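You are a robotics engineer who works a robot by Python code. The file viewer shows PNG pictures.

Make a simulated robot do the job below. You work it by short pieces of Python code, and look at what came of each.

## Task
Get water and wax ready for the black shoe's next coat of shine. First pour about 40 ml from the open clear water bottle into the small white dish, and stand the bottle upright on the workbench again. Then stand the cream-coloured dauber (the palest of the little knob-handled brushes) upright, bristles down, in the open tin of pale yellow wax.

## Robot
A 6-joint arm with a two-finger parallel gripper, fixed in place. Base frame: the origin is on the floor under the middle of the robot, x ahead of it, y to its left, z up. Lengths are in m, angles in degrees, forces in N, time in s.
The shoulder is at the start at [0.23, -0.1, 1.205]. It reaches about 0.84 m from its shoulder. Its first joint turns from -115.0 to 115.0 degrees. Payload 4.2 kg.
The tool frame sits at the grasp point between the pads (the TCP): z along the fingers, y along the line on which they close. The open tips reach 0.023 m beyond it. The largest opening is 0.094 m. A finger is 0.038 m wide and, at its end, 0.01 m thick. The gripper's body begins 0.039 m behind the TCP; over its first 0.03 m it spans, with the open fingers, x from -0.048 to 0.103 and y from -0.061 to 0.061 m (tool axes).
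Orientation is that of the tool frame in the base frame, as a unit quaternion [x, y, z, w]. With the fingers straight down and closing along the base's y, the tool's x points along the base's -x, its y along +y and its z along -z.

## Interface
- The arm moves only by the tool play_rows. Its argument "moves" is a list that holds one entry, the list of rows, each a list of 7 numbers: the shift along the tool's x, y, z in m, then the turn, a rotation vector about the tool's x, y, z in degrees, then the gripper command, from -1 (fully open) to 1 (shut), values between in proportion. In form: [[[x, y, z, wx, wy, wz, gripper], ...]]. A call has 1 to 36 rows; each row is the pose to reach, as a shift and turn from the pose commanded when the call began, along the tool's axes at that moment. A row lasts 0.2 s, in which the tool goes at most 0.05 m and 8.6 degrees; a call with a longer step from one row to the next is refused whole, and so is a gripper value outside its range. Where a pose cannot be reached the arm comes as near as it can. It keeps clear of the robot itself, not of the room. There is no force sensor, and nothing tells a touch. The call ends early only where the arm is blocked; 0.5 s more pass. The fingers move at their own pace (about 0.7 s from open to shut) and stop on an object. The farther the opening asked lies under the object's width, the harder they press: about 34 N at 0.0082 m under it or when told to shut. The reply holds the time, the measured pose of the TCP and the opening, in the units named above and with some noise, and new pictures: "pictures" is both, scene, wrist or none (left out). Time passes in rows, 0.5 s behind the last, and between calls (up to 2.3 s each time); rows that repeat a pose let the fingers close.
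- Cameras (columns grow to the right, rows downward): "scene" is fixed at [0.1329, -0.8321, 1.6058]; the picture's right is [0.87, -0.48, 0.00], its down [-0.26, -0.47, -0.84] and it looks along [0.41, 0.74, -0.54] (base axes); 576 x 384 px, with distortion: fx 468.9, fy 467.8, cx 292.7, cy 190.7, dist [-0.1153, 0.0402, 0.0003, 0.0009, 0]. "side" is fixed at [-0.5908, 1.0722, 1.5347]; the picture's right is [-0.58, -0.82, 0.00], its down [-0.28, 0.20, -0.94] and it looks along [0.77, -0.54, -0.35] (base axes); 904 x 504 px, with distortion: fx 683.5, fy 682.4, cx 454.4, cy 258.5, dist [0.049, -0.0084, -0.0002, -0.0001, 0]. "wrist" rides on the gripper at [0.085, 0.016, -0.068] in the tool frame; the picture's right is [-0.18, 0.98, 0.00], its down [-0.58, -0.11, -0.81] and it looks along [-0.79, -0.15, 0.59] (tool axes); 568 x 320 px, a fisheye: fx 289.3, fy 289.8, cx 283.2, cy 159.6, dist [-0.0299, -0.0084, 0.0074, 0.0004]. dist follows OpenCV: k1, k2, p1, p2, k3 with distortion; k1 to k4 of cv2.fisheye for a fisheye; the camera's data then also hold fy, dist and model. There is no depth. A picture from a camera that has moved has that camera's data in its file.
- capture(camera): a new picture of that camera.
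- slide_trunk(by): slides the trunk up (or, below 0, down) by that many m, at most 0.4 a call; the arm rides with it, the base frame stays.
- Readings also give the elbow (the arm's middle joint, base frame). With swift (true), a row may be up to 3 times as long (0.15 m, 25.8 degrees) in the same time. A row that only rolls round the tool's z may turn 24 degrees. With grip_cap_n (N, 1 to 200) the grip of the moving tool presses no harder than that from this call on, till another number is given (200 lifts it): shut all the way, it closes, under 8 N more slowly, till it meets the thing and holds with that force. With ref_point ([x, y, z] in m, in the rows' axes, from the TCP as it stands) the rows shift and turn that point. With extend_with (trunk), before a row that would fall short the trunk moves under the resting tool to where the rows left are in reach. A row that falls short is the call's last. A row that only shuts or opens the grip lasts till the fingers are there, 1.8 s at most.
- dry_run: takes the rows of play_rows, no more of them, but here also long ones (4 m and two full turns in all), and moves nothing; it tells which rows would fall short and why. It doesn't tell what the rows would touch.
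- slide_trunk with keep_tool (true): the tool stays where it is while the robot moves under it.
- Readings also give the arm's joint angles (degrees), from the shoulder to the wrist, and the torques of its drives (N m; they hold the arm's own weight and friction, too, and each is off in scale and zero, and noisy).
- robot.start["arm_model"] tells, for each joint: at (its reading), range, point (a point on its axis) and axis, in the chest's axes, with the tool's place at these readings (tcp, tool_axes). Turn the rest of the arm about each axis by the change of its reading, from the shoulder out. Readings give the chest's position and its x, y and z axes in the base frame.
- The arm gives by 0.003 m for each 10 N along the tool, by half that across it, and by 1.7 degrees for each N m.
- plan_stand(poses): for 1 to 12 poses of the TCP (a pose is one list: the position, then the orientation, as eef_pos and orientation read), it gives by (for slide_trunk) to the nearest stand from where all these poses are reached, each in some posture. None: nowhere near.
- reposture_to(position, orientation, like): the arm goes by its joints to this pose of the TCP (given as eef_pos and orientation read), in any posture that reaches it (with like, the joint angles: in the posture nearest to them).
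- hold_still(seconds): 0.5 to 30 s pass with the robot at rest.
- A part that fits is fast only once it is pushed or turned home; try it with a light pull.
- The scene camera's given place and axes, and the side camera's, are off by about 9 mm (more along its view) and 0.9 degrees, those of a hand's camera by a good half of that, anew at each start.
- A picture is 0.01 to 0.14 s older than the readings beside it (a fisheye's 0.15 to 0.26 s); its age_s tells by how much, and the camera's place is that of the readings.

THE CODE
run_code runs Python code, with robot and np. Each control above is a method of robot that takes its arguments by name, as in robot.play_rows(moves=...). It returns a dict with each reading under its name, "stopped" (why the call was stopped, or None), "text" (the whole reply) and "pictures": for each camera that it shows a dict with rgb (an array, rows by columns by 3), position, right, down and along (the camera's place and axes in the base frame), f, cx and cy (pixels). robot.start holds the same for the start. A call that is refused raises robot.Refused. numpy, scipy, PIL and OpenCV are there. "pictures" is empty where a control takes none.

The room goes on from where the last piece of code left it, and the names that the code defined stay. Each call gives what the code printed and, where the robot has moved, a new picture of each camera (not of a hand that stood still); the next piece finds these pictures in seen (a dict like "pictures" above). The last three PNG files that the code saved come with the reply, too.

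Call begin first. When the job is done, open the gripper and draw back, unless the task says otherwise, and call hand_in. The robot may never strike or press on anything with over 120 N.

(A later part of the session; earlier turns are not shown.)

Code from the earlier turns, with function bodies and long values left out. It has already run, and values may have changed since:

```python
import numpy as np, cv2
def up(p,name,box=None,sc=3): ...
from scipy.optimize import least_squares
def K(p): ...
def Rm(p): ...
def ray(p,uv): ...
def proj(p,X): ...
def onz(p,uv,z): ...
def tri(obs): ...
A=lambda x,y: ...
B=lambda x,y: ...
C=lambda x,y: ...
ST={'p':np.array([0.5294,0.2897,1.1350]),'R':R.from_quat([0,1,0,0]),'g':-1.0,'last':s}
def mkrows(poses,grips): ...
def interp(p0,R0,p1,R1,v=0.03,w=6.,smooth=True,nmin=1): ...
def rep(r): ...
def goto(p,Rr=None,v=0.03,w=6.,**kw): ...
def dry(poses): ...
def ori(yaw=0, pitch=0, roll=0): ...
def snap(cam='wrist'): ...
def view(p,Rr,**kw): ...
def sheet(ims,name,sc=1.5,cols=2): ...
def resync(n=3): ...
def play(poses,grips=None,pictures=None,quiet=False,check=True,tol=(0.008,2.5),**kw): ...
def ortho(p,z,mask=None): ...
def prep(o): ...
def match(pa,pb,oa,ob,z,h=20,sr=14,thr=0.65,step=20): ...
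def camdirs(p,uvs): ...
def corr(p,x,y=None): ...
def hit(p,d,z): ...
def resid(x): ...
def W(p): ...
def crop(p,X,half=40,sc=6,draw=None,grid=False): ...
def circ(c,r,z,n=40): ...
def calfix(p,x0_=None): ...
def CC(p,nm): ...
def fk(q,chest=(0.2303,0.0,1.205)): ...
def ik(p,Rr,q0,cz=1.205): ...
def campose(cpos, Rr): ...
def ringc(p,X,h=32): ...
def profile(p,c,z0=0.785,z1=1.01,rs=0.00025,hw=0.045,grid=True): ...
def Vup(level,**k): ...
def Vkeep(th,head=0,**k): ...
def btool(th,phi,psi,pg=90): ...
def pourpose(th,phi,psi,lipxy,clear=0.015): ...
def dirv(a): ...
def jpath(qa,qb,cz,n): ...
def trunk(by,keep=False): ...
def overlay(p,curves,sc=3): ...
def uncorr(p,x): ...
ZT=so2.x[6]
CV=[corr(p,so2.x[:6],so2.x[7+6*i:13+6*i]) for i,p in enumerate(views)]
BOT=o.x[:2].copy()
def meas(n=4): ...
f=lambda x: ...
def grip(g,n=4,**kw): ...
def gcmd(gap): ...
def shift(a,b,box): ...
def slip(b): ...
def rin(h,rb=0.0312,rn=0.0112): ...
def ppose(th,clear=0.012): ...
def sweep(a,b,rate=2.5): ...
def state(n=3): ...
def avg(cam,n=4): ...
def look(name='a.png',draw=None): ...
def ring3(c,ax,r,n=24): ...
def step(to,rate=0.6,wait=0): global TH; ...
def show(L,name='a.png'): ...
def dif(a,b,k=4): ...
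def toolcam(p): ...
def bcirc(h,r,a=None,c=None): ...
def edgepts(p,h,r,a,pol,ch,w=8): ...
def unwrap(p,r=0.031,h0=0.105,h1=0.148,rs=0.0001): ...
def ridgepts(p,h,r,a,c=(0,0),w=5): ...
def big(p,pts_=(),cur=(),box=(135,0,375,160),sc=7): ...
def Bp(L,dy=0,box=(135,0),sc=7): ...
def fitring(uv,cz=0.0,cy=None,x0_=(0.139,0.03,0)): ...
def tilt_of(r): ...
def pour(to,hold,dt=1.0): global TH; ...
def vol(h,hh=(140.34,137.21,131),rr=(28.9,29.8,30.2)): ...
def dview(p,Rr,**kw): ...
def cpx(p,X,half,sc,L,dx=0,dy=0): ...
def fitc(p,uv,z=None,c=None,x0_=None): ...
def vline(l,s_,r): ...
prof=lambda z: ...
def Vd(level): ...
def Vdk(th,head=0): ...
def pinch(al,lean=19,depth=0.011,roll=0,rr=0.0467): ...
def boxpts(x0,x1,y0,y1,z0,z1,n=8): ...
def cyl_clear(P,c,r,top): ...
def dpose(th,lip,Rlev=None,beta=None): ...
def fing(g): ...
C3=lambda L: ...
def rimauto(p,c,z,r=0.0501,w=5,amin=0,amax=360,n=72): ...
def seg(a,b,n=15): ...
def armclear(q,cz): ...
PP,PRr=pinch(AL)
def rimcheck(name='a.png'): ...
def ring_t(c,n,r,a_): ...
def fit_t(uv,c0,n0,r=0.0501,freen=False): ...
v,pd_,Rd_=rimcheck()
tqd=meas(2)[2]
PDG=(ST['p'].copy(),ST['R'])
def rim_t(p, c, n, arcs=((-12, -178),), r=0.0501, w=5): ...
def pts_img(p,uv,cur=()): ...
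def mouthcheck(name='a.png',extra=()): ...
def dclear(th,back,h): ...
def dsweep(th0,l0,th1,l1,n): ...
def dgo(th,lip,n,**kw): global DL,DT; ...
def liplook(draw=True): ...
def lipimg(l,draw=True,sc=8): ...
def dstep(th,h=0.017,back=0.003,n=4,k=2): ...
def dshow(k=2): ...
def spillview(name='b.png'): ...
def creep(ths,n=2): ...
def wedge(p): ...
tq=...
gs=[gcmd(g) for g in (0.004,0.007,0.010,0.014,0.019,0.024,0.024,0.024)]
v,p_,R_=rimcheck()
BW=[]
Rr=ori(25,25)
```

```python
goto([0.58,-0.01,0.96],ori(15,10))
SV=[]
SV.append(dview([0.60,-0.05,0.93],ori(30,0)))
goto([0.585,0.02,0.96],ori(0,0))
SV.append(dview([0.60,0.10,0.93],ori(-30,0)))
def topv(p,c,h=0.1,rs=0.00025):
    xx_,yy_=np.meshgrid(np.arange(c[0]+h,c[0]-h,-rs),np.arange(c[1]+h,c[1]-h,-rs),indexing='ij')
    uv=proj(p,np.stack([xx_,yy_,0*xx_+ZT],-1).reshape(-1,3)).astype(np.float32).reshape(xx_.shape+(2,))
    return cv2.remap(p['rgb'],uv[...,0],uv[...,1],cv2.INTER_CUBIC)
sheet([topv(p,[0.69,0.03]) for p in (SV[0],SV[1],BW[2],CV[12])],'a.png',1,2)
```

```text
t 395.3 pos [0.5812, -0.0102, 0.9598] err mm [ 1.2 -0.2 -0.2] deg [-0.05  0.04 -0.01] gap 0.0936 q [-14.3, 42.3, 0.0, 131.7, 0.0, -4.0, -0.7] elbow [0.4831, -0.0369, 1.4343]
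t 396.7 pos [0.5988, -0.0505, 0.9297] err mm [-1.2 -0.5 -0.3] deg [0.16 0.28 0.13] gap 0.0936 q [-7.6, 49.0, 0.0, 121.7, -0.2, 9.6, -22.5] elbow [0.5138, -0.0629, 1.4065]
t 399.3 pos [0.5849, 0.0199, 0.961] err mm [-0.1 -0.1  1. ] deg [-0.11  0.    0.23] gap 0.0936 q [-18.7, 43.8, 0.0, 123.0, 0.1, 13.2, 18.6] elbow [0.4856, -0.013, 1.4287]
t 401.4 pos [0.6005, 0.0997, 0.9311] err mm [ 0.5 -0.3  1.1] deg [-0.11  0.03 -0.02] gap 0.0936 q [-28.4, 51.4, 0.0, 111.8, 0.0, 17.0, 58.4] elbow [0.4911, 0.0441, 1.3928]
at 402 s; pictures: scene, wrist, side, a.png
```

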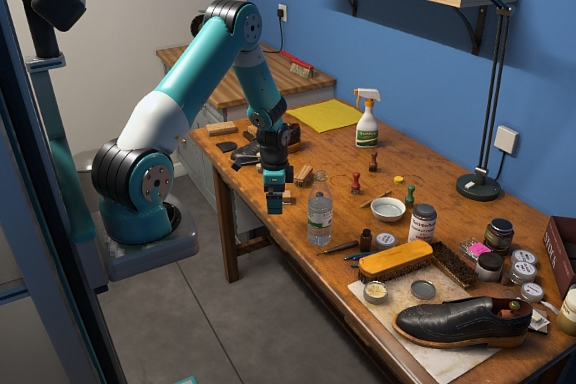

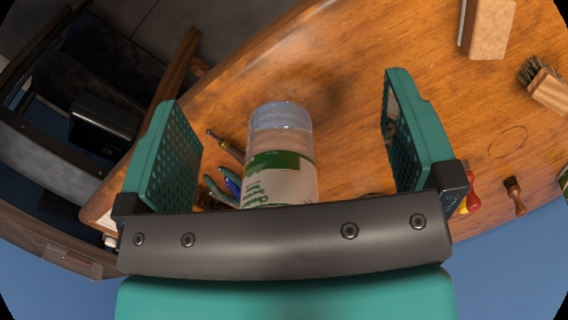

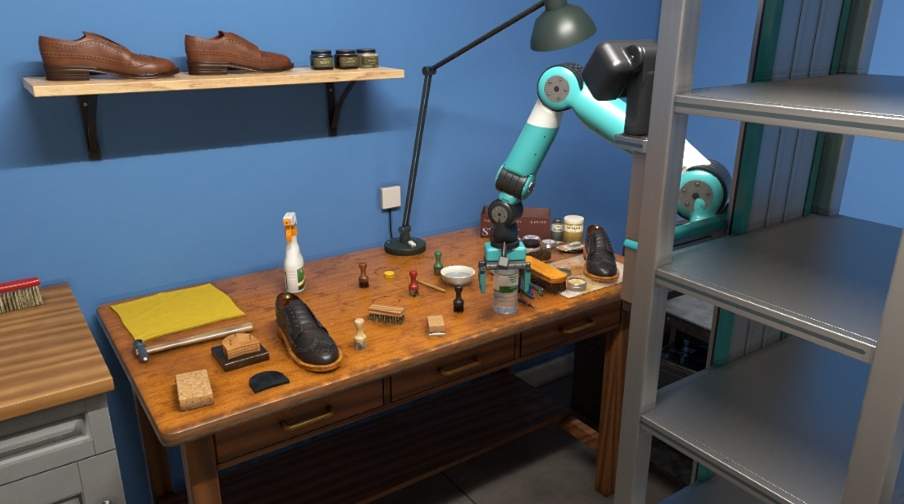

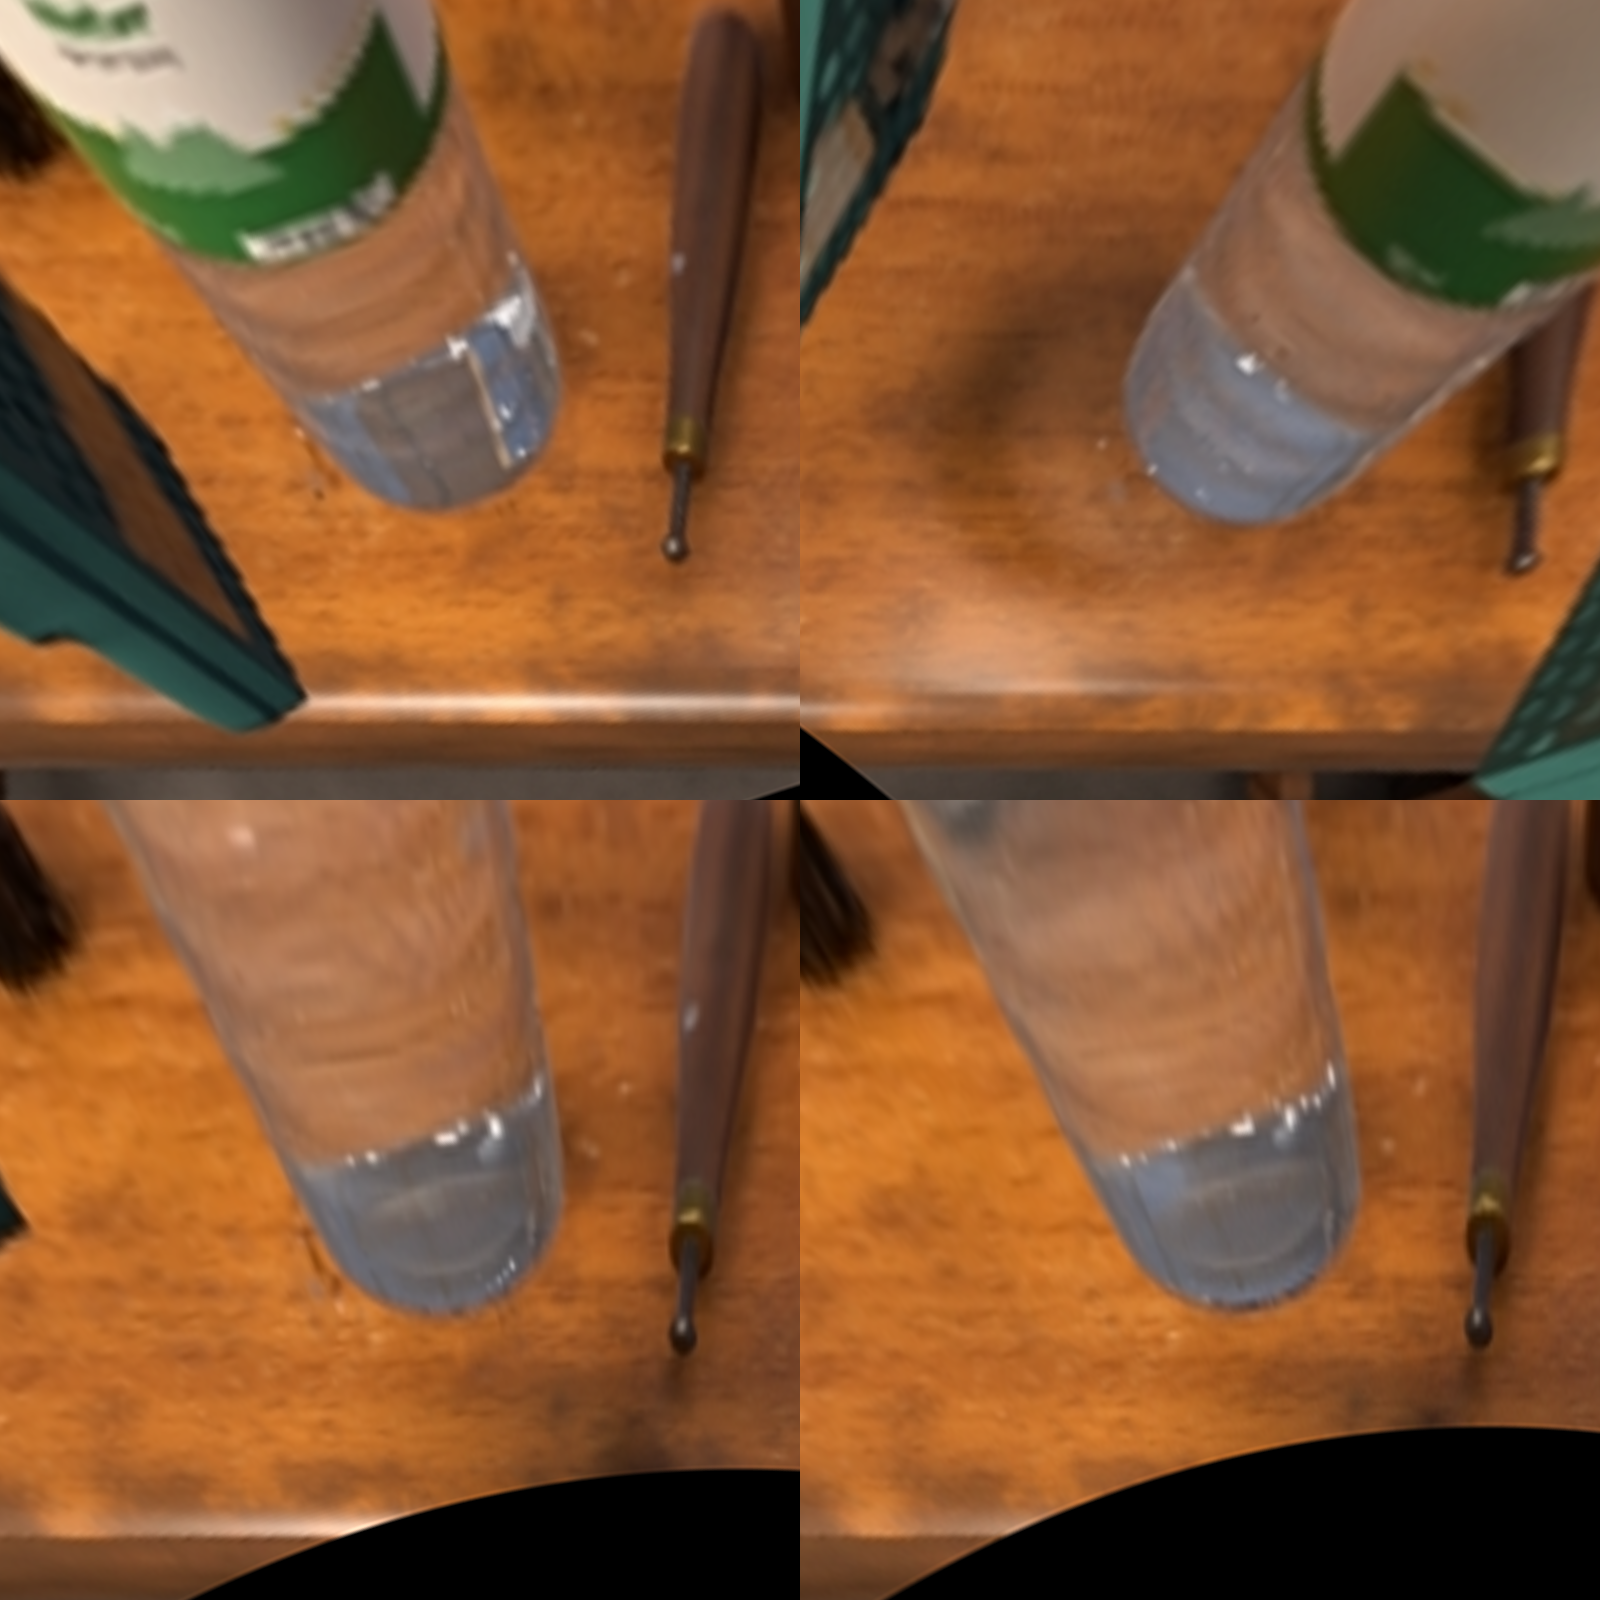

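```python
goto([0.575,0.08,1.0],ori(0,0))
goto([0.575,-0.20,1.0],ori(0,0))
TV=[]
TV.append(dview([0.655,-0.235,0.93],ori(10,0)))
TV.append(dview([0.60,-0.245,0.895],ori(10,18)))
goto([0.63,-0.26,0.97],ori(30,0))
TV.append(dview([0.665,-0.27,0.95],ori(65,0)))
TIN=np.array([0.6825,-0.2341,0.822])
sheet([crop(p,TIN,60,7,grid=True) for p in TV],'a.png',1,2)
```

```text
t 403.8 pos [0.5752, 0.081, 1.0007] err mm [0.2 1.  0.7] deg [ 0.   -0.11  0.34] gap 0.0936 q [-27.7, 38.5, 0.0, 120.9, 0.1, 20.5, 27.3] elbow [0.4463, 0.0118, 1.4579]
t 407.0 pos [0.575, -0.1992, 0.9989] err mm [ 0.   0.8 -1.1] deg [ 0.   -0.11  0.23] gap 0.0936 q [16.1, 36.4, 0.0, 127.2, 0.0, 16.3, -16.4] elbow [0.4602, -0.1636, 1.4631]
t 408.6 pos [0.6545, -0.2359, 0.9291] err mm [-0.5 -0.9 -0.9] deg [-0.02  0.23  0.21] gap 0.0936 q [17.6, 53.5, 0.0, 105.8, 0.0, 20.9, -27.8] elbow [0.5187, -0.1932, 1.3867]
t 410.5 pos [0.6008, -0.2438, 0.8951] err mm [0.8 1.2 0.1] deg [-0.04  0.09 -0.25] gap 0.0936 q [28.3, 55.7, 0.0, 123.2, -11.3, -13.0, -39.2] elbow [0.5046, -0.2467, 1.3718]
t 412.7 pos [0.6314, -0.2589, 0.97] err mm [1.4 1.1 0. ] deg [0.11 0.03 0.27] gap 0.0936 q [21.8, 46.1, 0.0, 111.0, -0.1, 22.9, -51.9] elbow [0.4902, -0.2013, 1.4175]
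t 414.7 pos [0.6658, -0.2704, 0.9504] err mm [ 0.8 -0.4  0.4] deg [-0.    0.    0.25] gap 0.0936 q [21.4, 52.2, 0.0, 101.9, 0.0, 26.0, -86.5] elbow [0.5122, -0.2102, 1.3907]
at 415 s; pictures: scene, wrist, side, a.png
```

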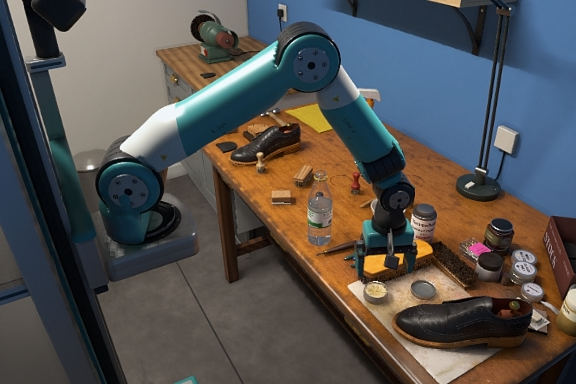

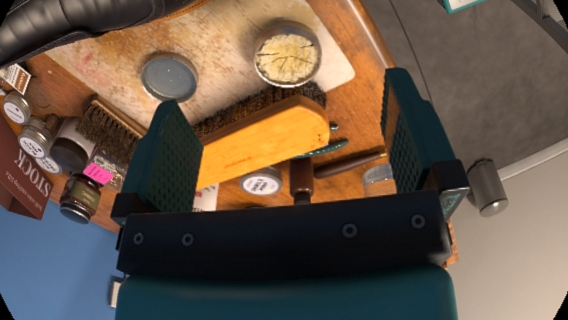

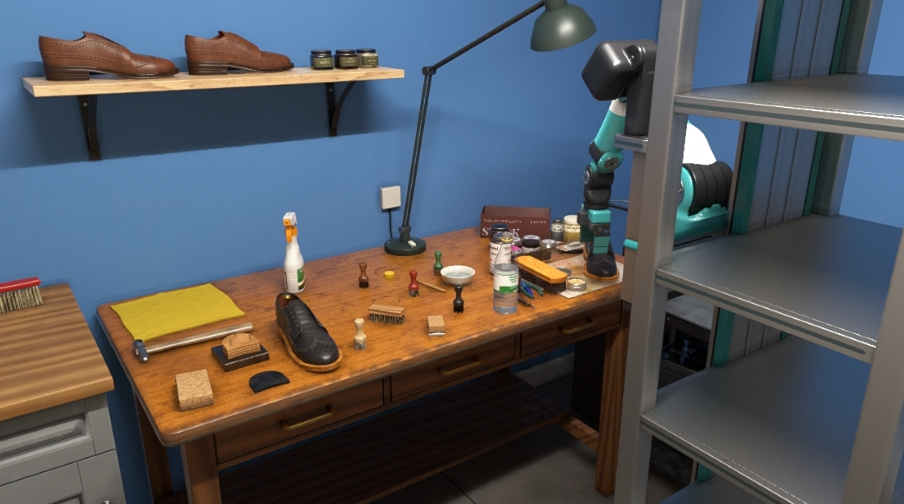

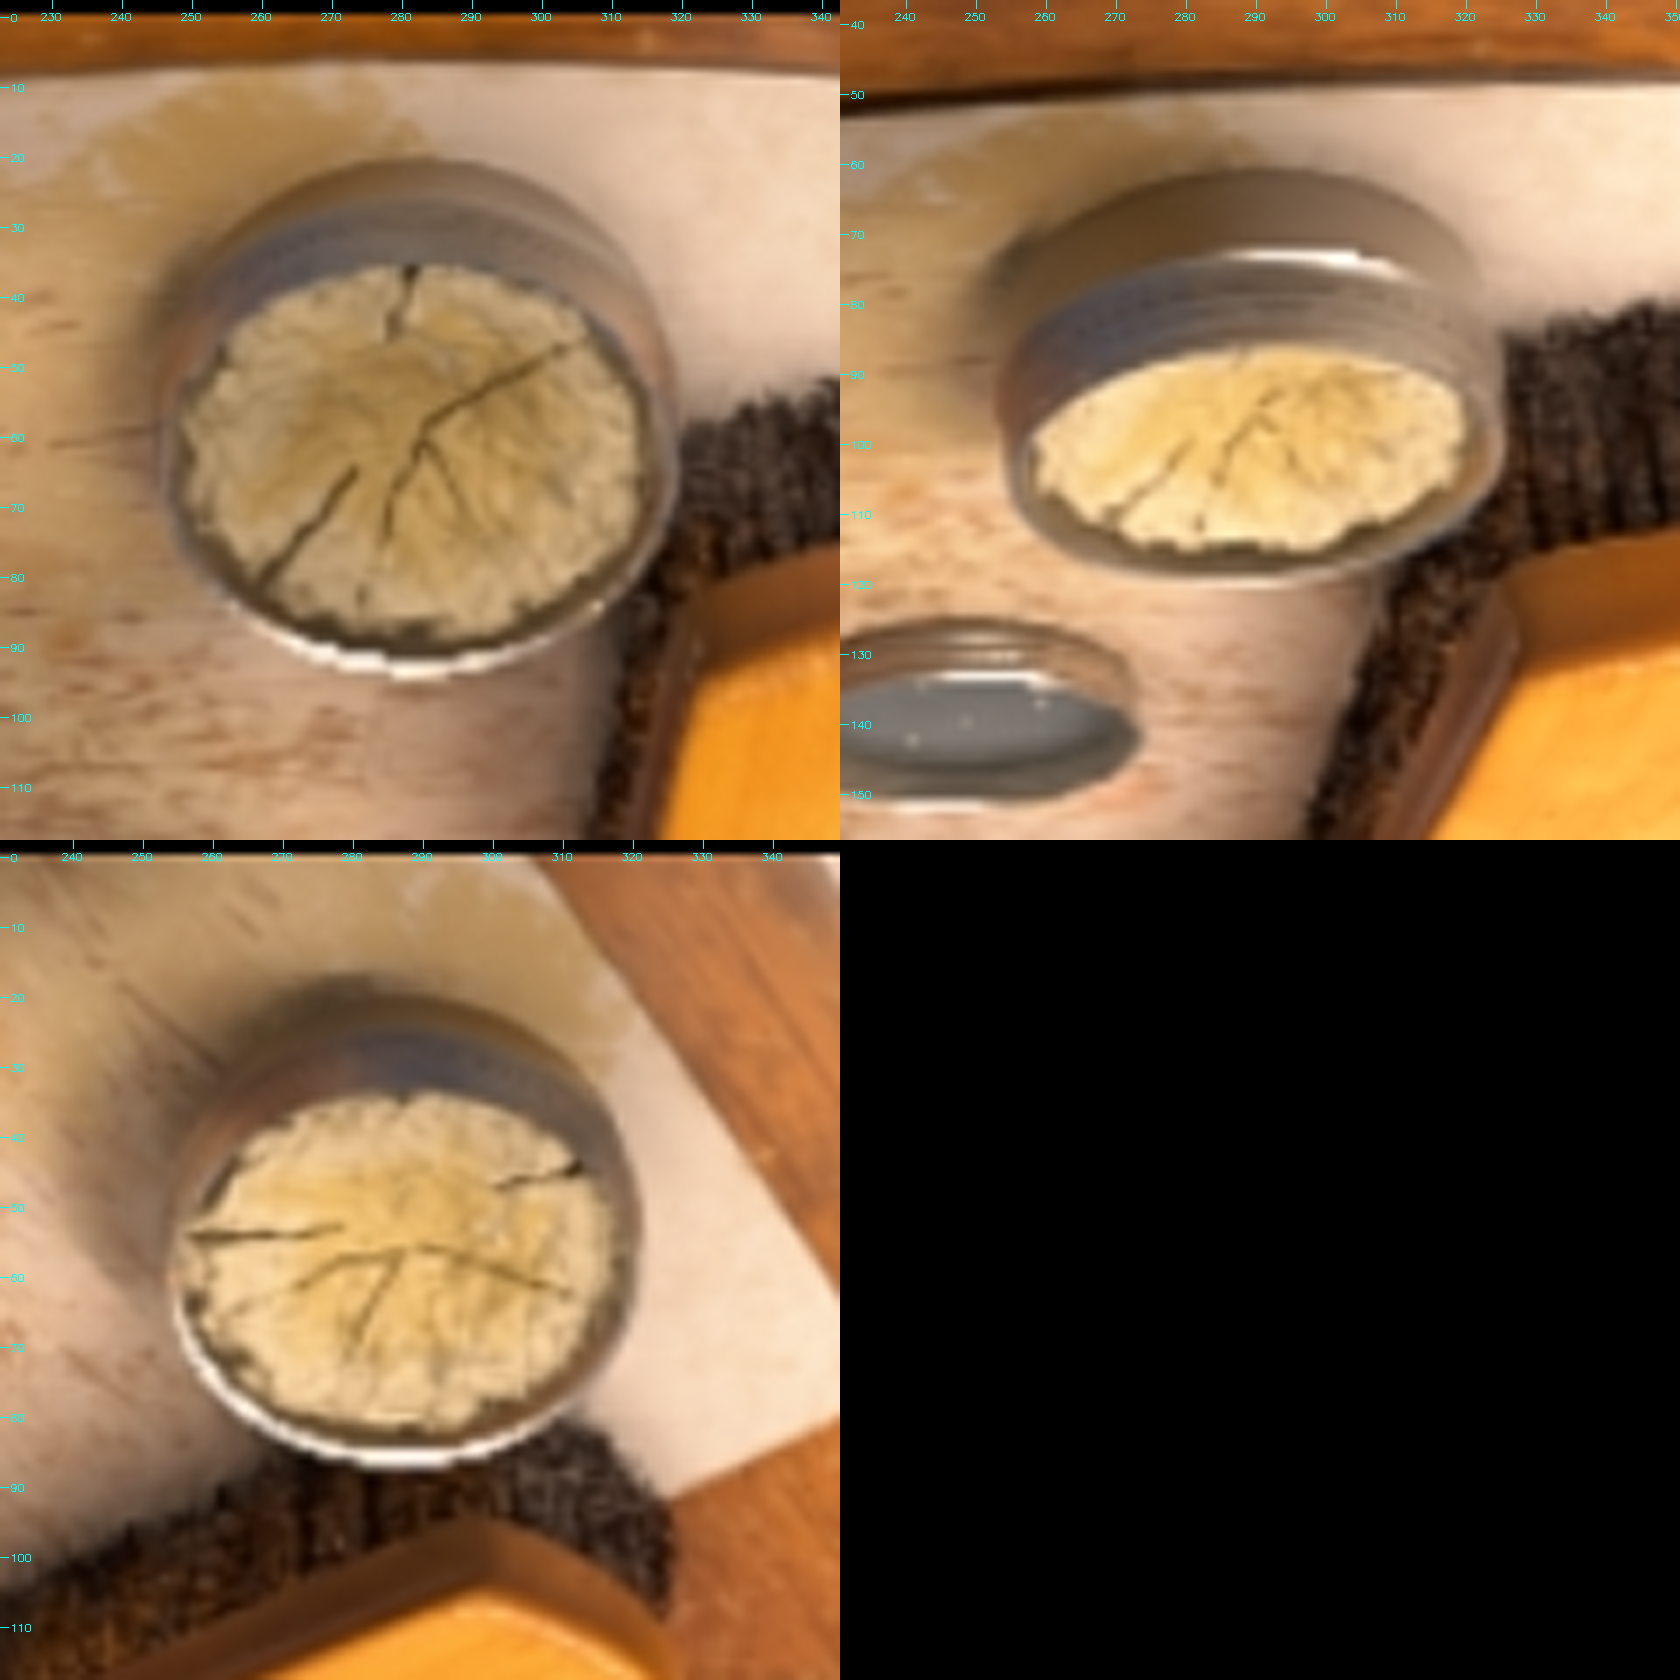

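```python
offs=[(0,0),(840,0),(0,840)]
def T3(L): return tri([(p,cpx(p,TIN,60,7,[q],*o)[0]) for p,q,o in zip(TV,L,offs) if q])
print('fork',T3([(422,440),(1258,412),(403,1252)]))
print('crack inner end',T3([(355,470),(1190,443),(343,1227)]))
print('crack outer',T3([(262,585),(1112,512),(190,1238)]))
print('branch end',T3([(483,535),(1318,482),(350,1355)]))
print('left end',T3([(385,545),(1222,483),(298,1287)]))
print('near crack',T3([(392,335),None,(497,1188)]))
rims=[[(410,258),(280,292),(185,380),(163,480),(235,607),(330,665),(420,677),(540,648),(640,560),(677,470),(640,360),(540,283)],[(1290,338),(1150,355),(1040,415),(1010,470),(1060,545),(1200,585),(1350,572),(1470,505),(1500,440),(1450,370)],[(420,1085),(280,1115),(190,1210),(175,1300),(240,1410),(400,1467),(540,1425),(625,1320),(630,1220),(560,1125)]]
ob=[(p,camdirs(p,cpx(p,TIN,60,7,L,*o))) for p,L,o in zip(TV,rims,offs)]
o=least_squares(lambda x:np.concatenate([(np.linalg.norm(hit(p,d,x[2])-x[:2],axis=1)-x[3])*1e3 for p,d in ob]),[0.682,-0.234,0.826,0.027],x_scale=0.001); print('rim',o.x,np.abs(o.fun).mean()); TINR=o.x
goto([0.60,-0.22,1.06],ori(10,0))
goto([0.58,0.05,1.10],ori(0,0))
goto([0.60,0.38,1.02],ori(10,0))
UV=[]
UV.append(dview([0.635,0.42,0.94],ori(15,5)))
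UV.append(dview([0.62,0.415,0.895],ori(20,25)))
goto([0.65,0.40,0.97],ori(40,5))
UV.append(dview([0.685,0.37,0.93],ori(75,5)))
DAU=np.array([0.714,0.435,0.84])
sheet([crop(p,DAU,75,6,grid=True) for p in UV],'a.png',1,2)
```

```text
fork (array([ 0.6858, -0.2343,  0.8185]), [0.0008, 0.0003, 0.001])
crack inner end (array([ 0.689, -0.242,  0.82 ]), [0.0009, 0.0004, 0.0012])
crack outer (array([ 0.7042, -0.2522,  0.8207]), [0.0008, 0.0006, 0.001])
branch end (array([ 0.6983, -0.2272,  0.821 ]), [0.0002, 0.0004, 0.0003])
left end (array([ 0.6985, -0.2385,  0.8206]), [0.001, 0.0003, 0.0012])
near crack (array([ 0.6705, -0.2374,  0.8211]), [0.0008, 0.0008])
rim [ 0.6854 -0.235   0.827   0.0275] 0.7338125025127211
t 418.2 pos [0.601, -0.2191, 1.0614] err mm [1.  0.9 1.4] deg [0.1  0.12 0.1 ] gap 0.0936 q [17.9, 29.7, 0.0, 120.7, -0.1, 29.9, -28.0] elbow [0.4248, -0.163, 1.4905]
t 421.5 pos [0.579, 0.0493, 1.1001] err mm [-1.  -0.7  0.1] deg [-0.11  0.    0.11] gap 0.0936 q [-23.2, 23.6, 0.0, 121.4, 0.1, 35.1, 23.1] elbow [0.3874, -0.0334, 1.5081]
t 425.4 pos [0.6004, 0.3789, 1.0216] err mm [ 0.4 -1.1  1.6] deg [-0.13  0.22 -0.02] gap 0.0936 q [-52.3, 62.2, 0.0, 60.6, -0.1, 57.5, 42.4] elbow [0.4259, 0.1551, 1.3364]
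t 426.8 pos [0.6351, 0.4194, 0.9408] err mm [ 0.1 -0.6  0.8] deg [-0.1   0.13 -0.06] gap 0.0936 q [-53.6, 81.6, 0.0, 34.4, 6.1, 60.0, 33.3] elbow [0.4414, 0.1816, 1.2186]
t 428.9 pos [0.6213, 0.4155, 0.896] err mm [1.3 0.5 1. ] deg [0.09 0.02 0.32] gap 0.0936 q [-58.9, 75.7, 0.0, 61.4, 16.5, 22.0, 29.6] elbow [0.4083, 0.1983, 1.2563]
t 431.4 pos [0.6508, 0.3987, 0.9707] err mm [ 0.8 -1.3  0.7] deg [0.01 0.   0.03] gap 0.0936 q [-50.3, 74.6, 0.0, 43.7, 1.4, 56.8, 9.2] elbow [0.4522, 0.1666, 1.2615]
t 433.5 pos [0.6856, 0.3695, 0.9298] err mm [ 0.6 -0.5 -0.2] deg [-0.07  0.17  0.12] gap 0.0936 q [-44.6, 81.3, 0.0, 37.0, -4.8, 57.5, -26.4] elbow [0.4782, 0.1494, 1.2236]
at 434 s; pictures: scene, wrist, side, a.png
```

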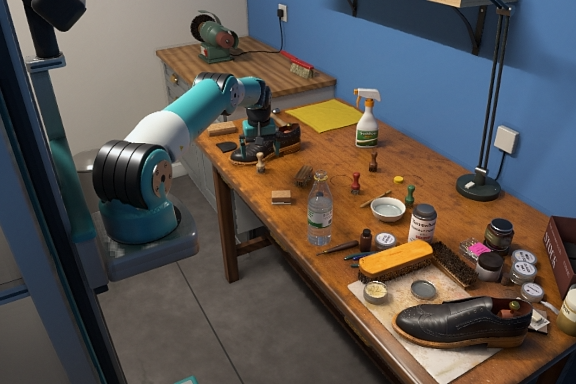

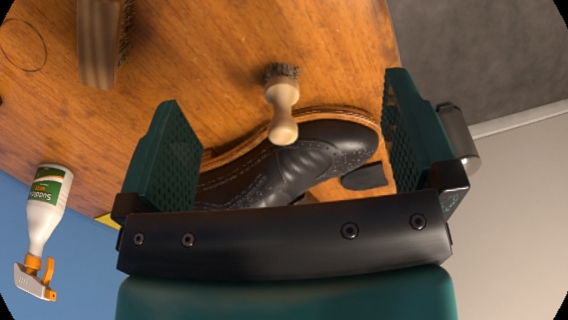

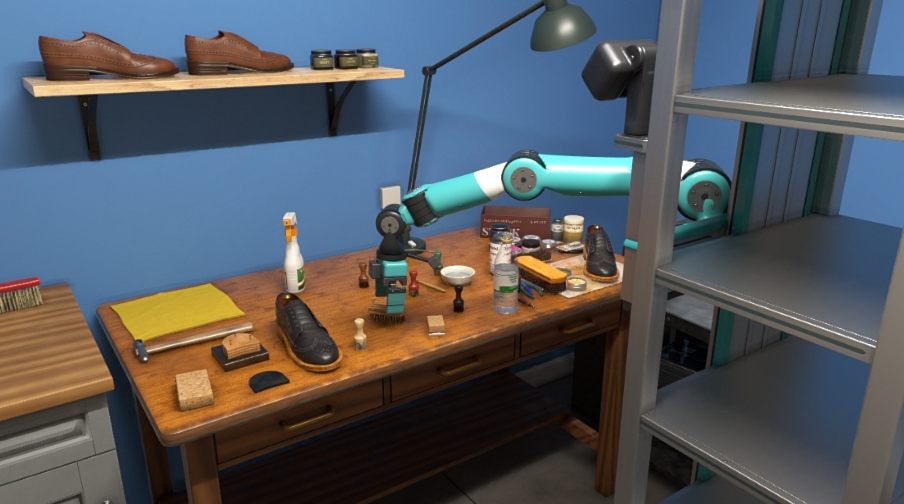

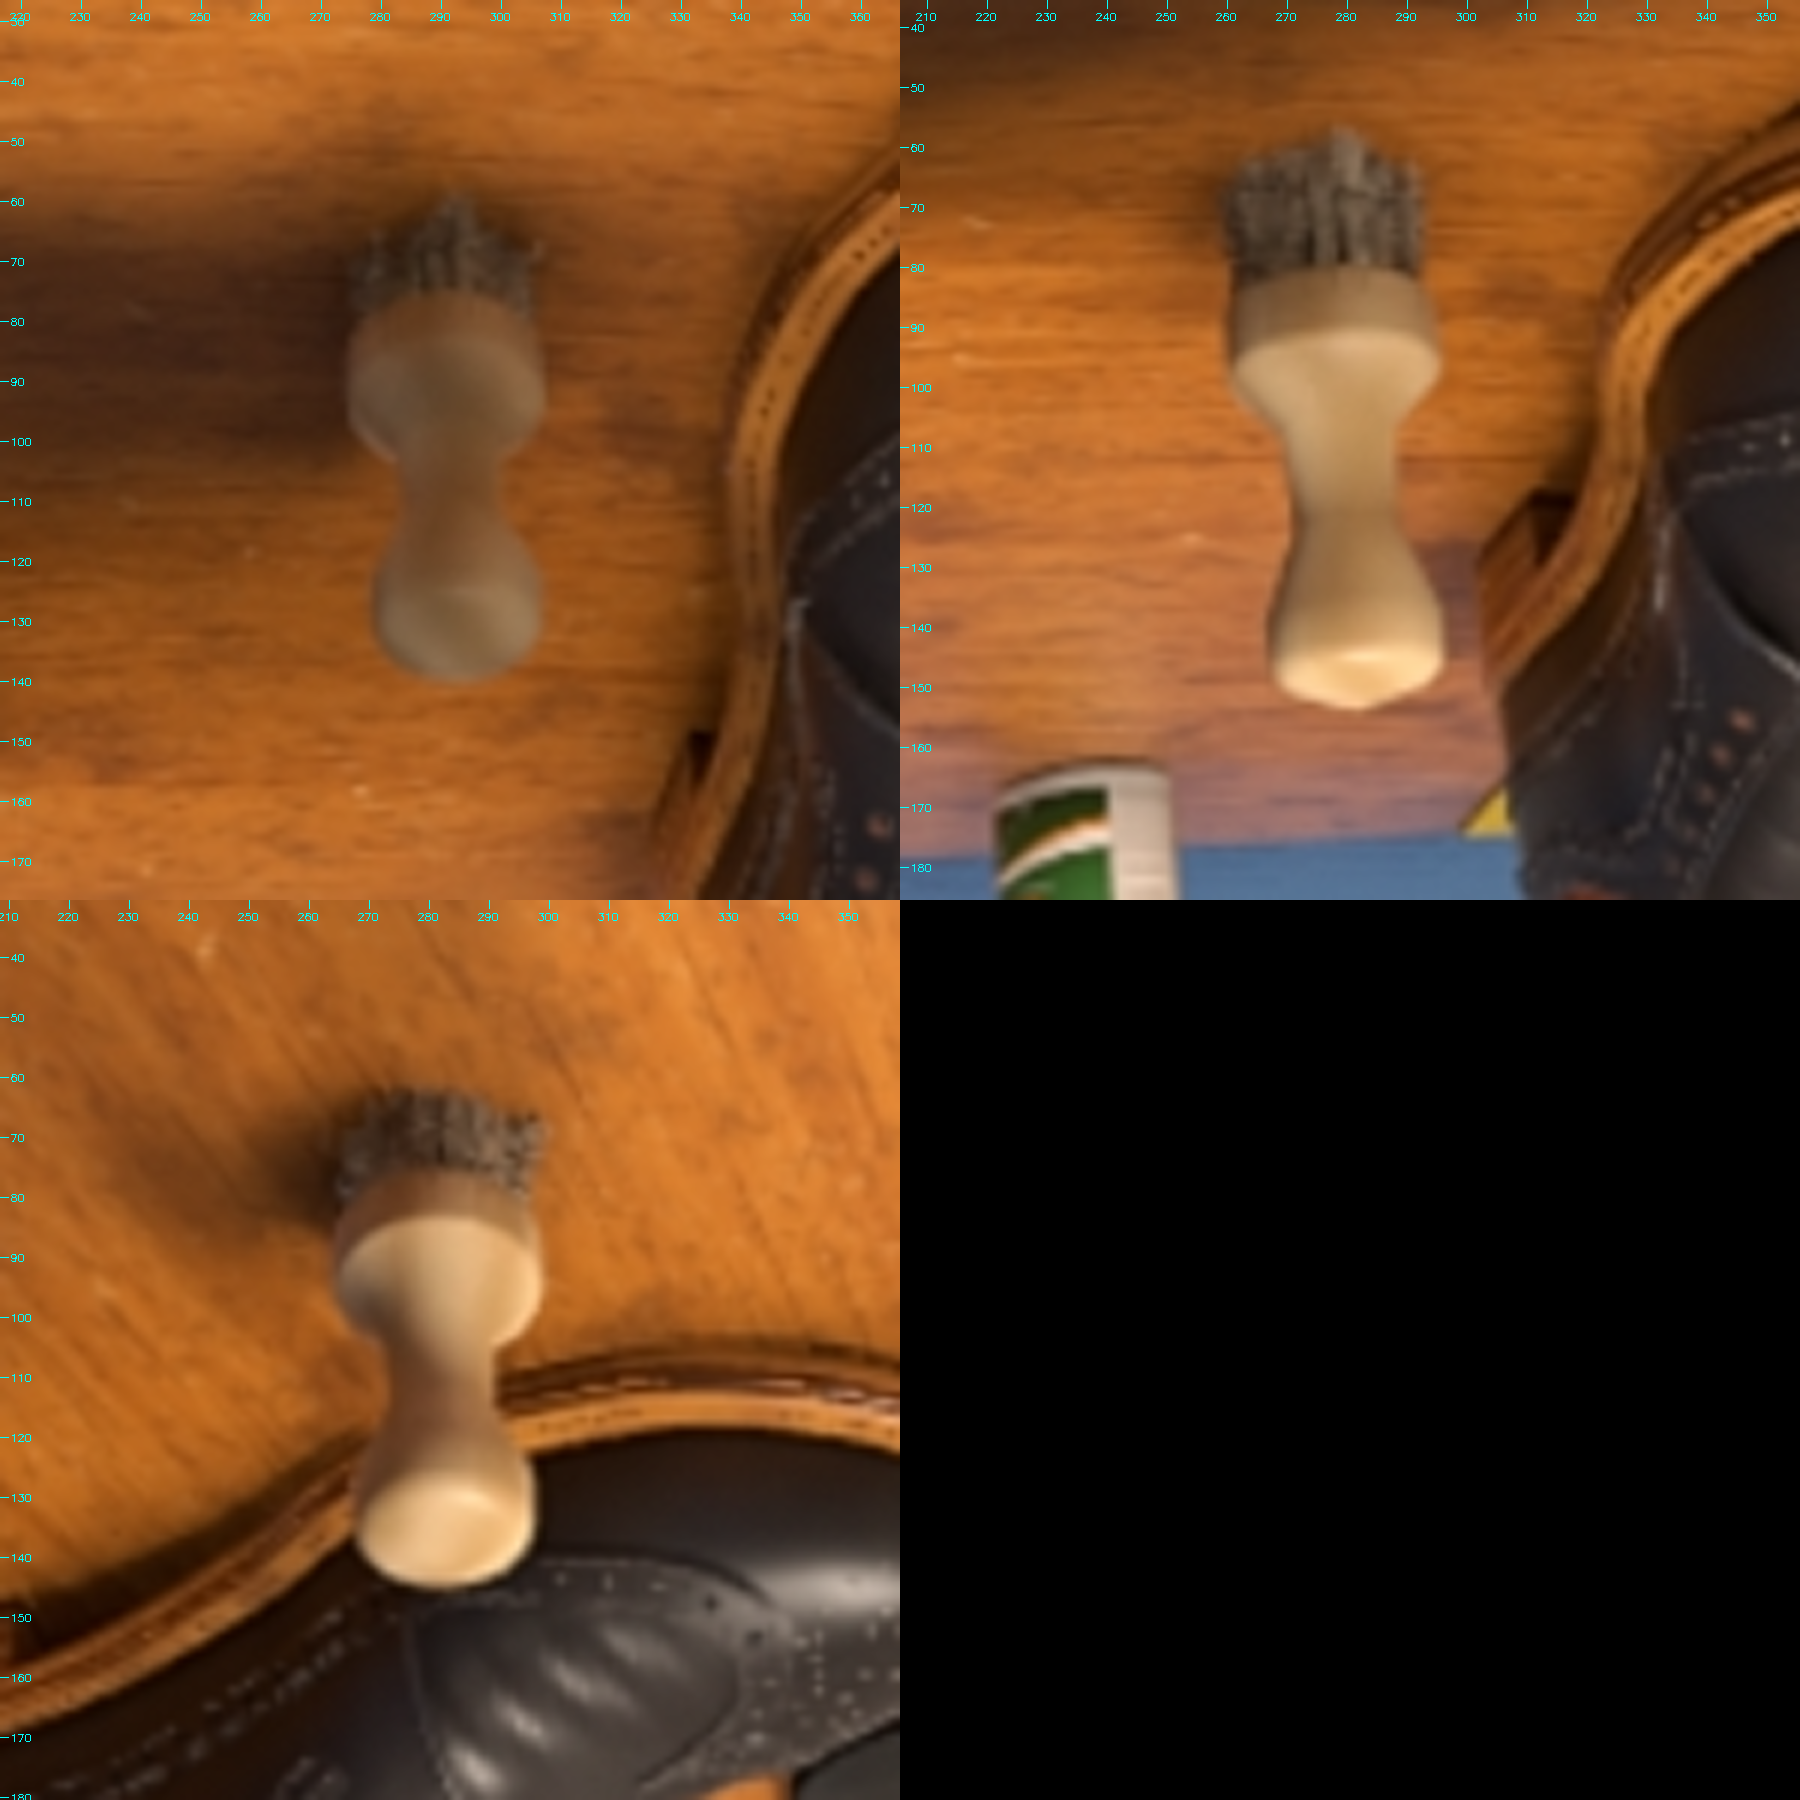

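```python
print(len(UV), type(UV[0]))
tops=[(460,630),(1358,675),(447,1530)]; heads=[(447,400),(1337,375),(440,1280)]
offs=[(0,0),(900,0),(0,900)]
for nm,pts in (('top',tops),('head',heads)):
    obs=[]
    for p,pt,o in zip(UV,pts,offs):
        uv=cpx(p,DAU,75,6,[pt],o[0],o[1])
        obs.append((p,np.array(uv).reshape(-1)[:2]))
    print(nm,tri(obs))
ims=[crop(p,DAU,75,6) for p in UV]
sheet(ims,'d.png',1,2)
```

```text
3 <class 'dict'>
top (array([0.7157, 0.4344, 0.8697]), [0.0007, 0.0005, 0.0005])
head (array([0.7157, 0.4344, 0.8273]), [0.0006, 0.0006, 0.0011])
at 434 s; pictures: d.png
```

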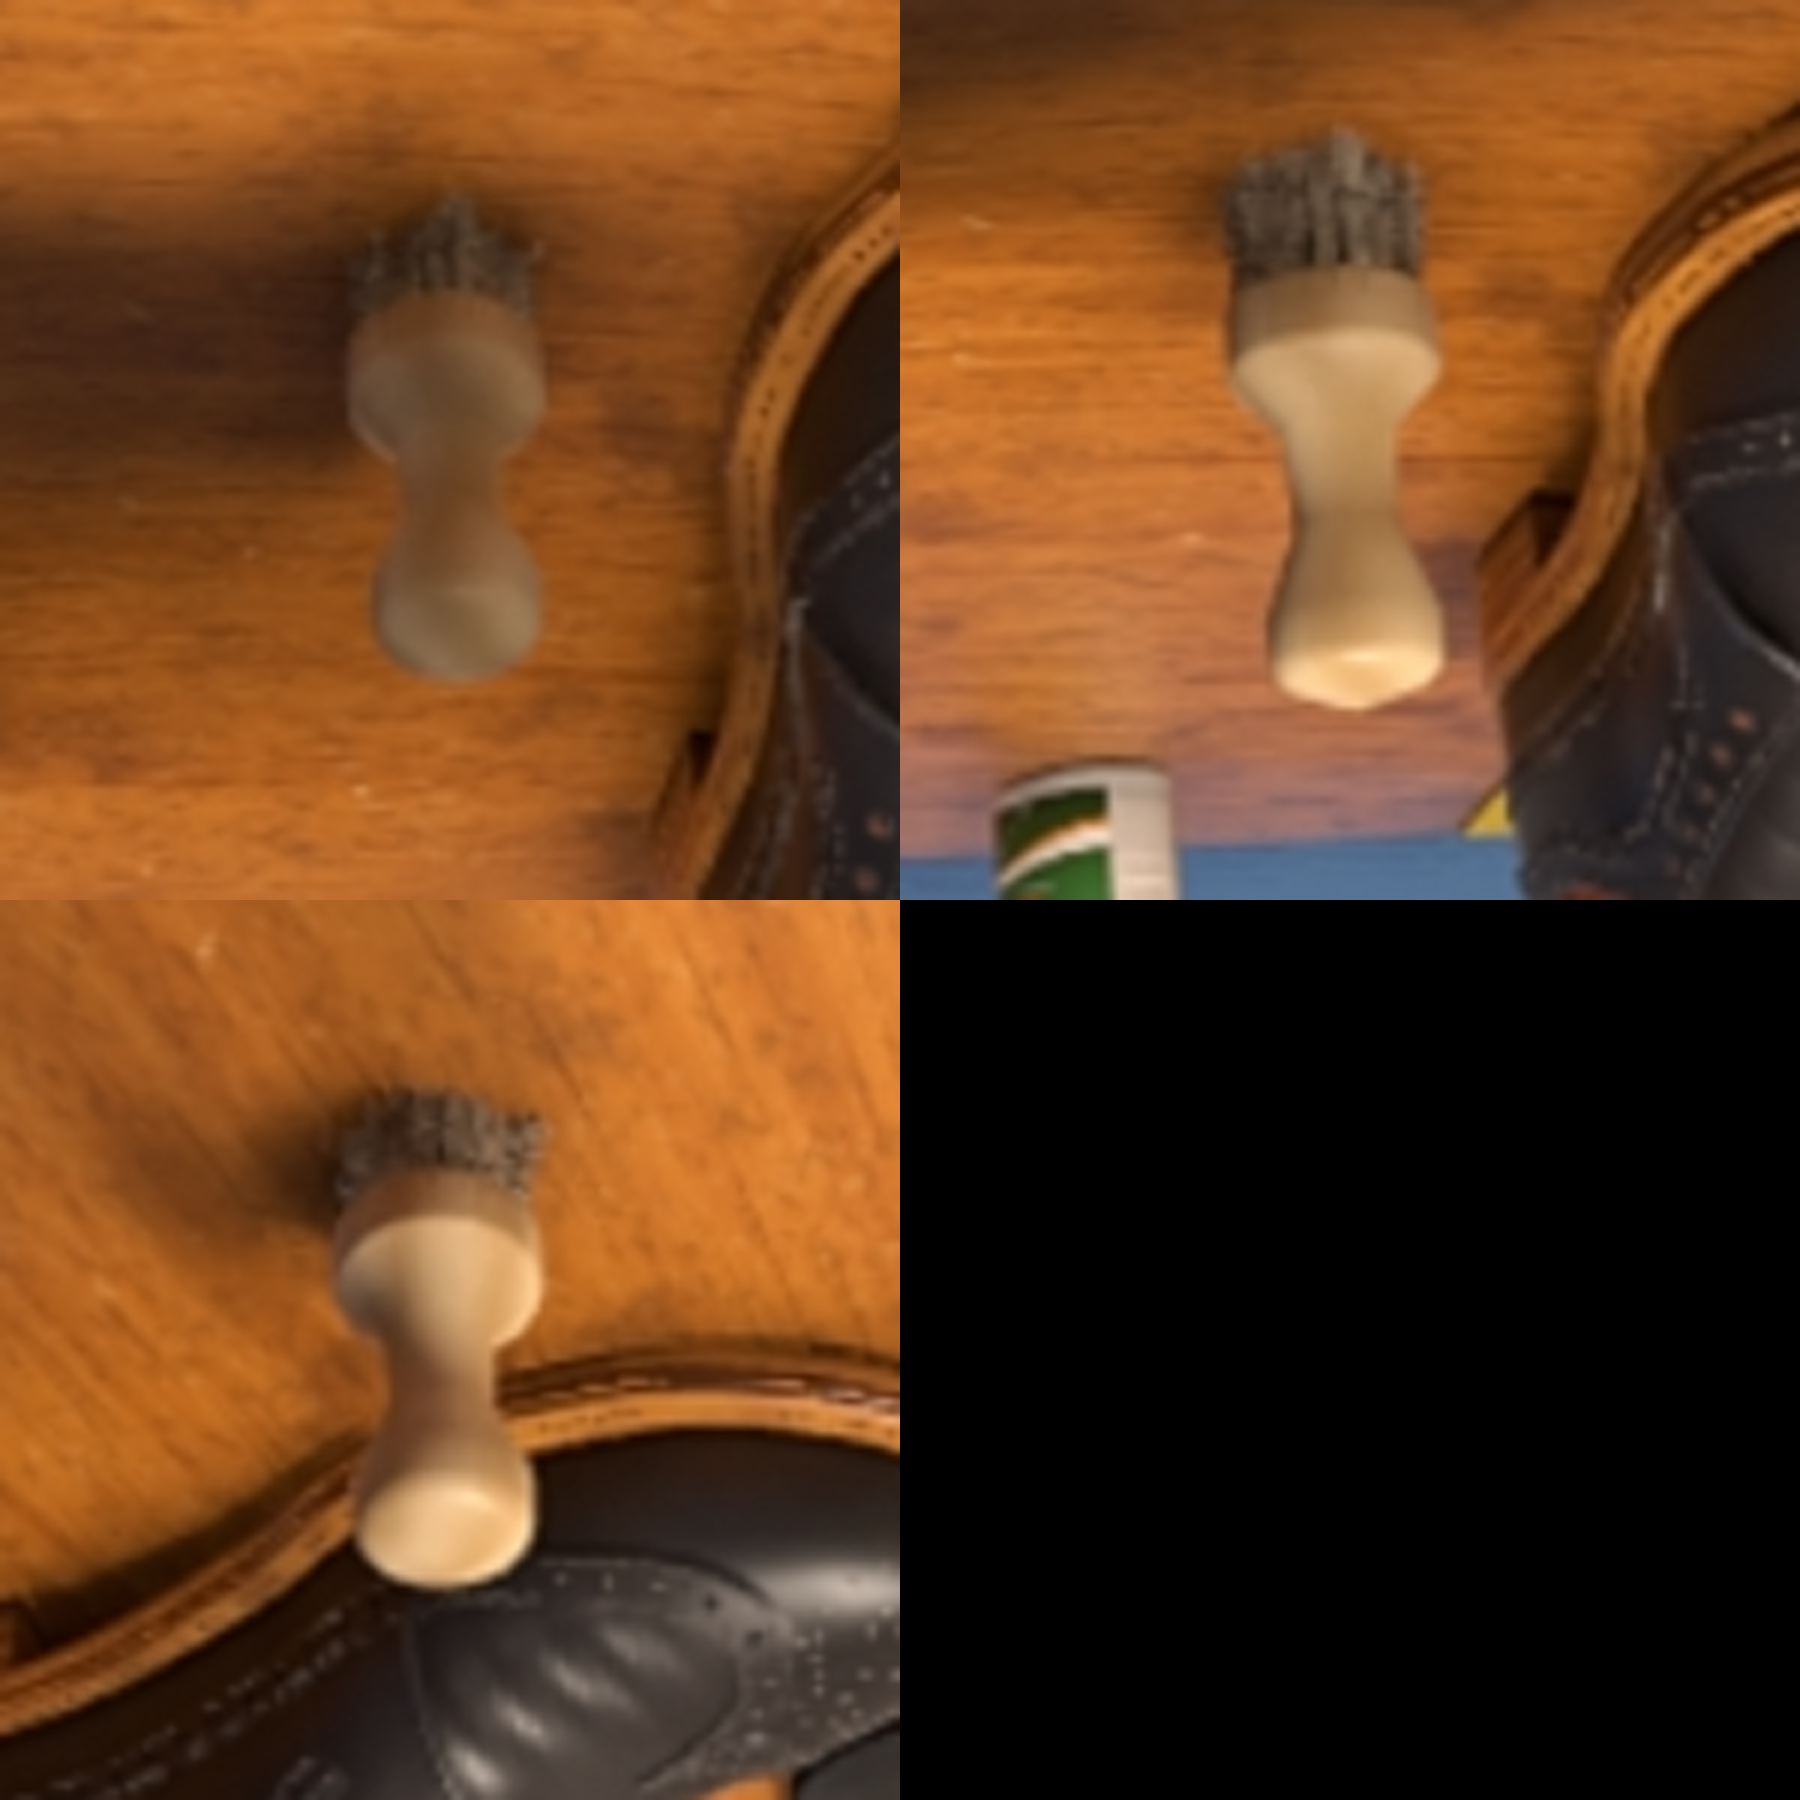

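```python
DA=np.array([0.7157,0.4344])
prof=[(0.800,0.0135),(0.818,0.0125),(0.827,0.0125),(0.836,0.0065),(0.848,0.006),(0.866,0.0095),(0.871,0.008),(0.874,0.001)]
ims=[crop(p,DAU,75,4,draw=[circ(DA,r,z,40) for z,r in prof]) for p in UV]
sheet(ims,'d.png',1,3)
s=avg('scene',4); sd=avg('side',4)
sheet([s],'s.png',3,1); sheet([sd],'sd.png',2,1)
```

```text
at 434 s; pictures: d.png, s.png, sd.png
```

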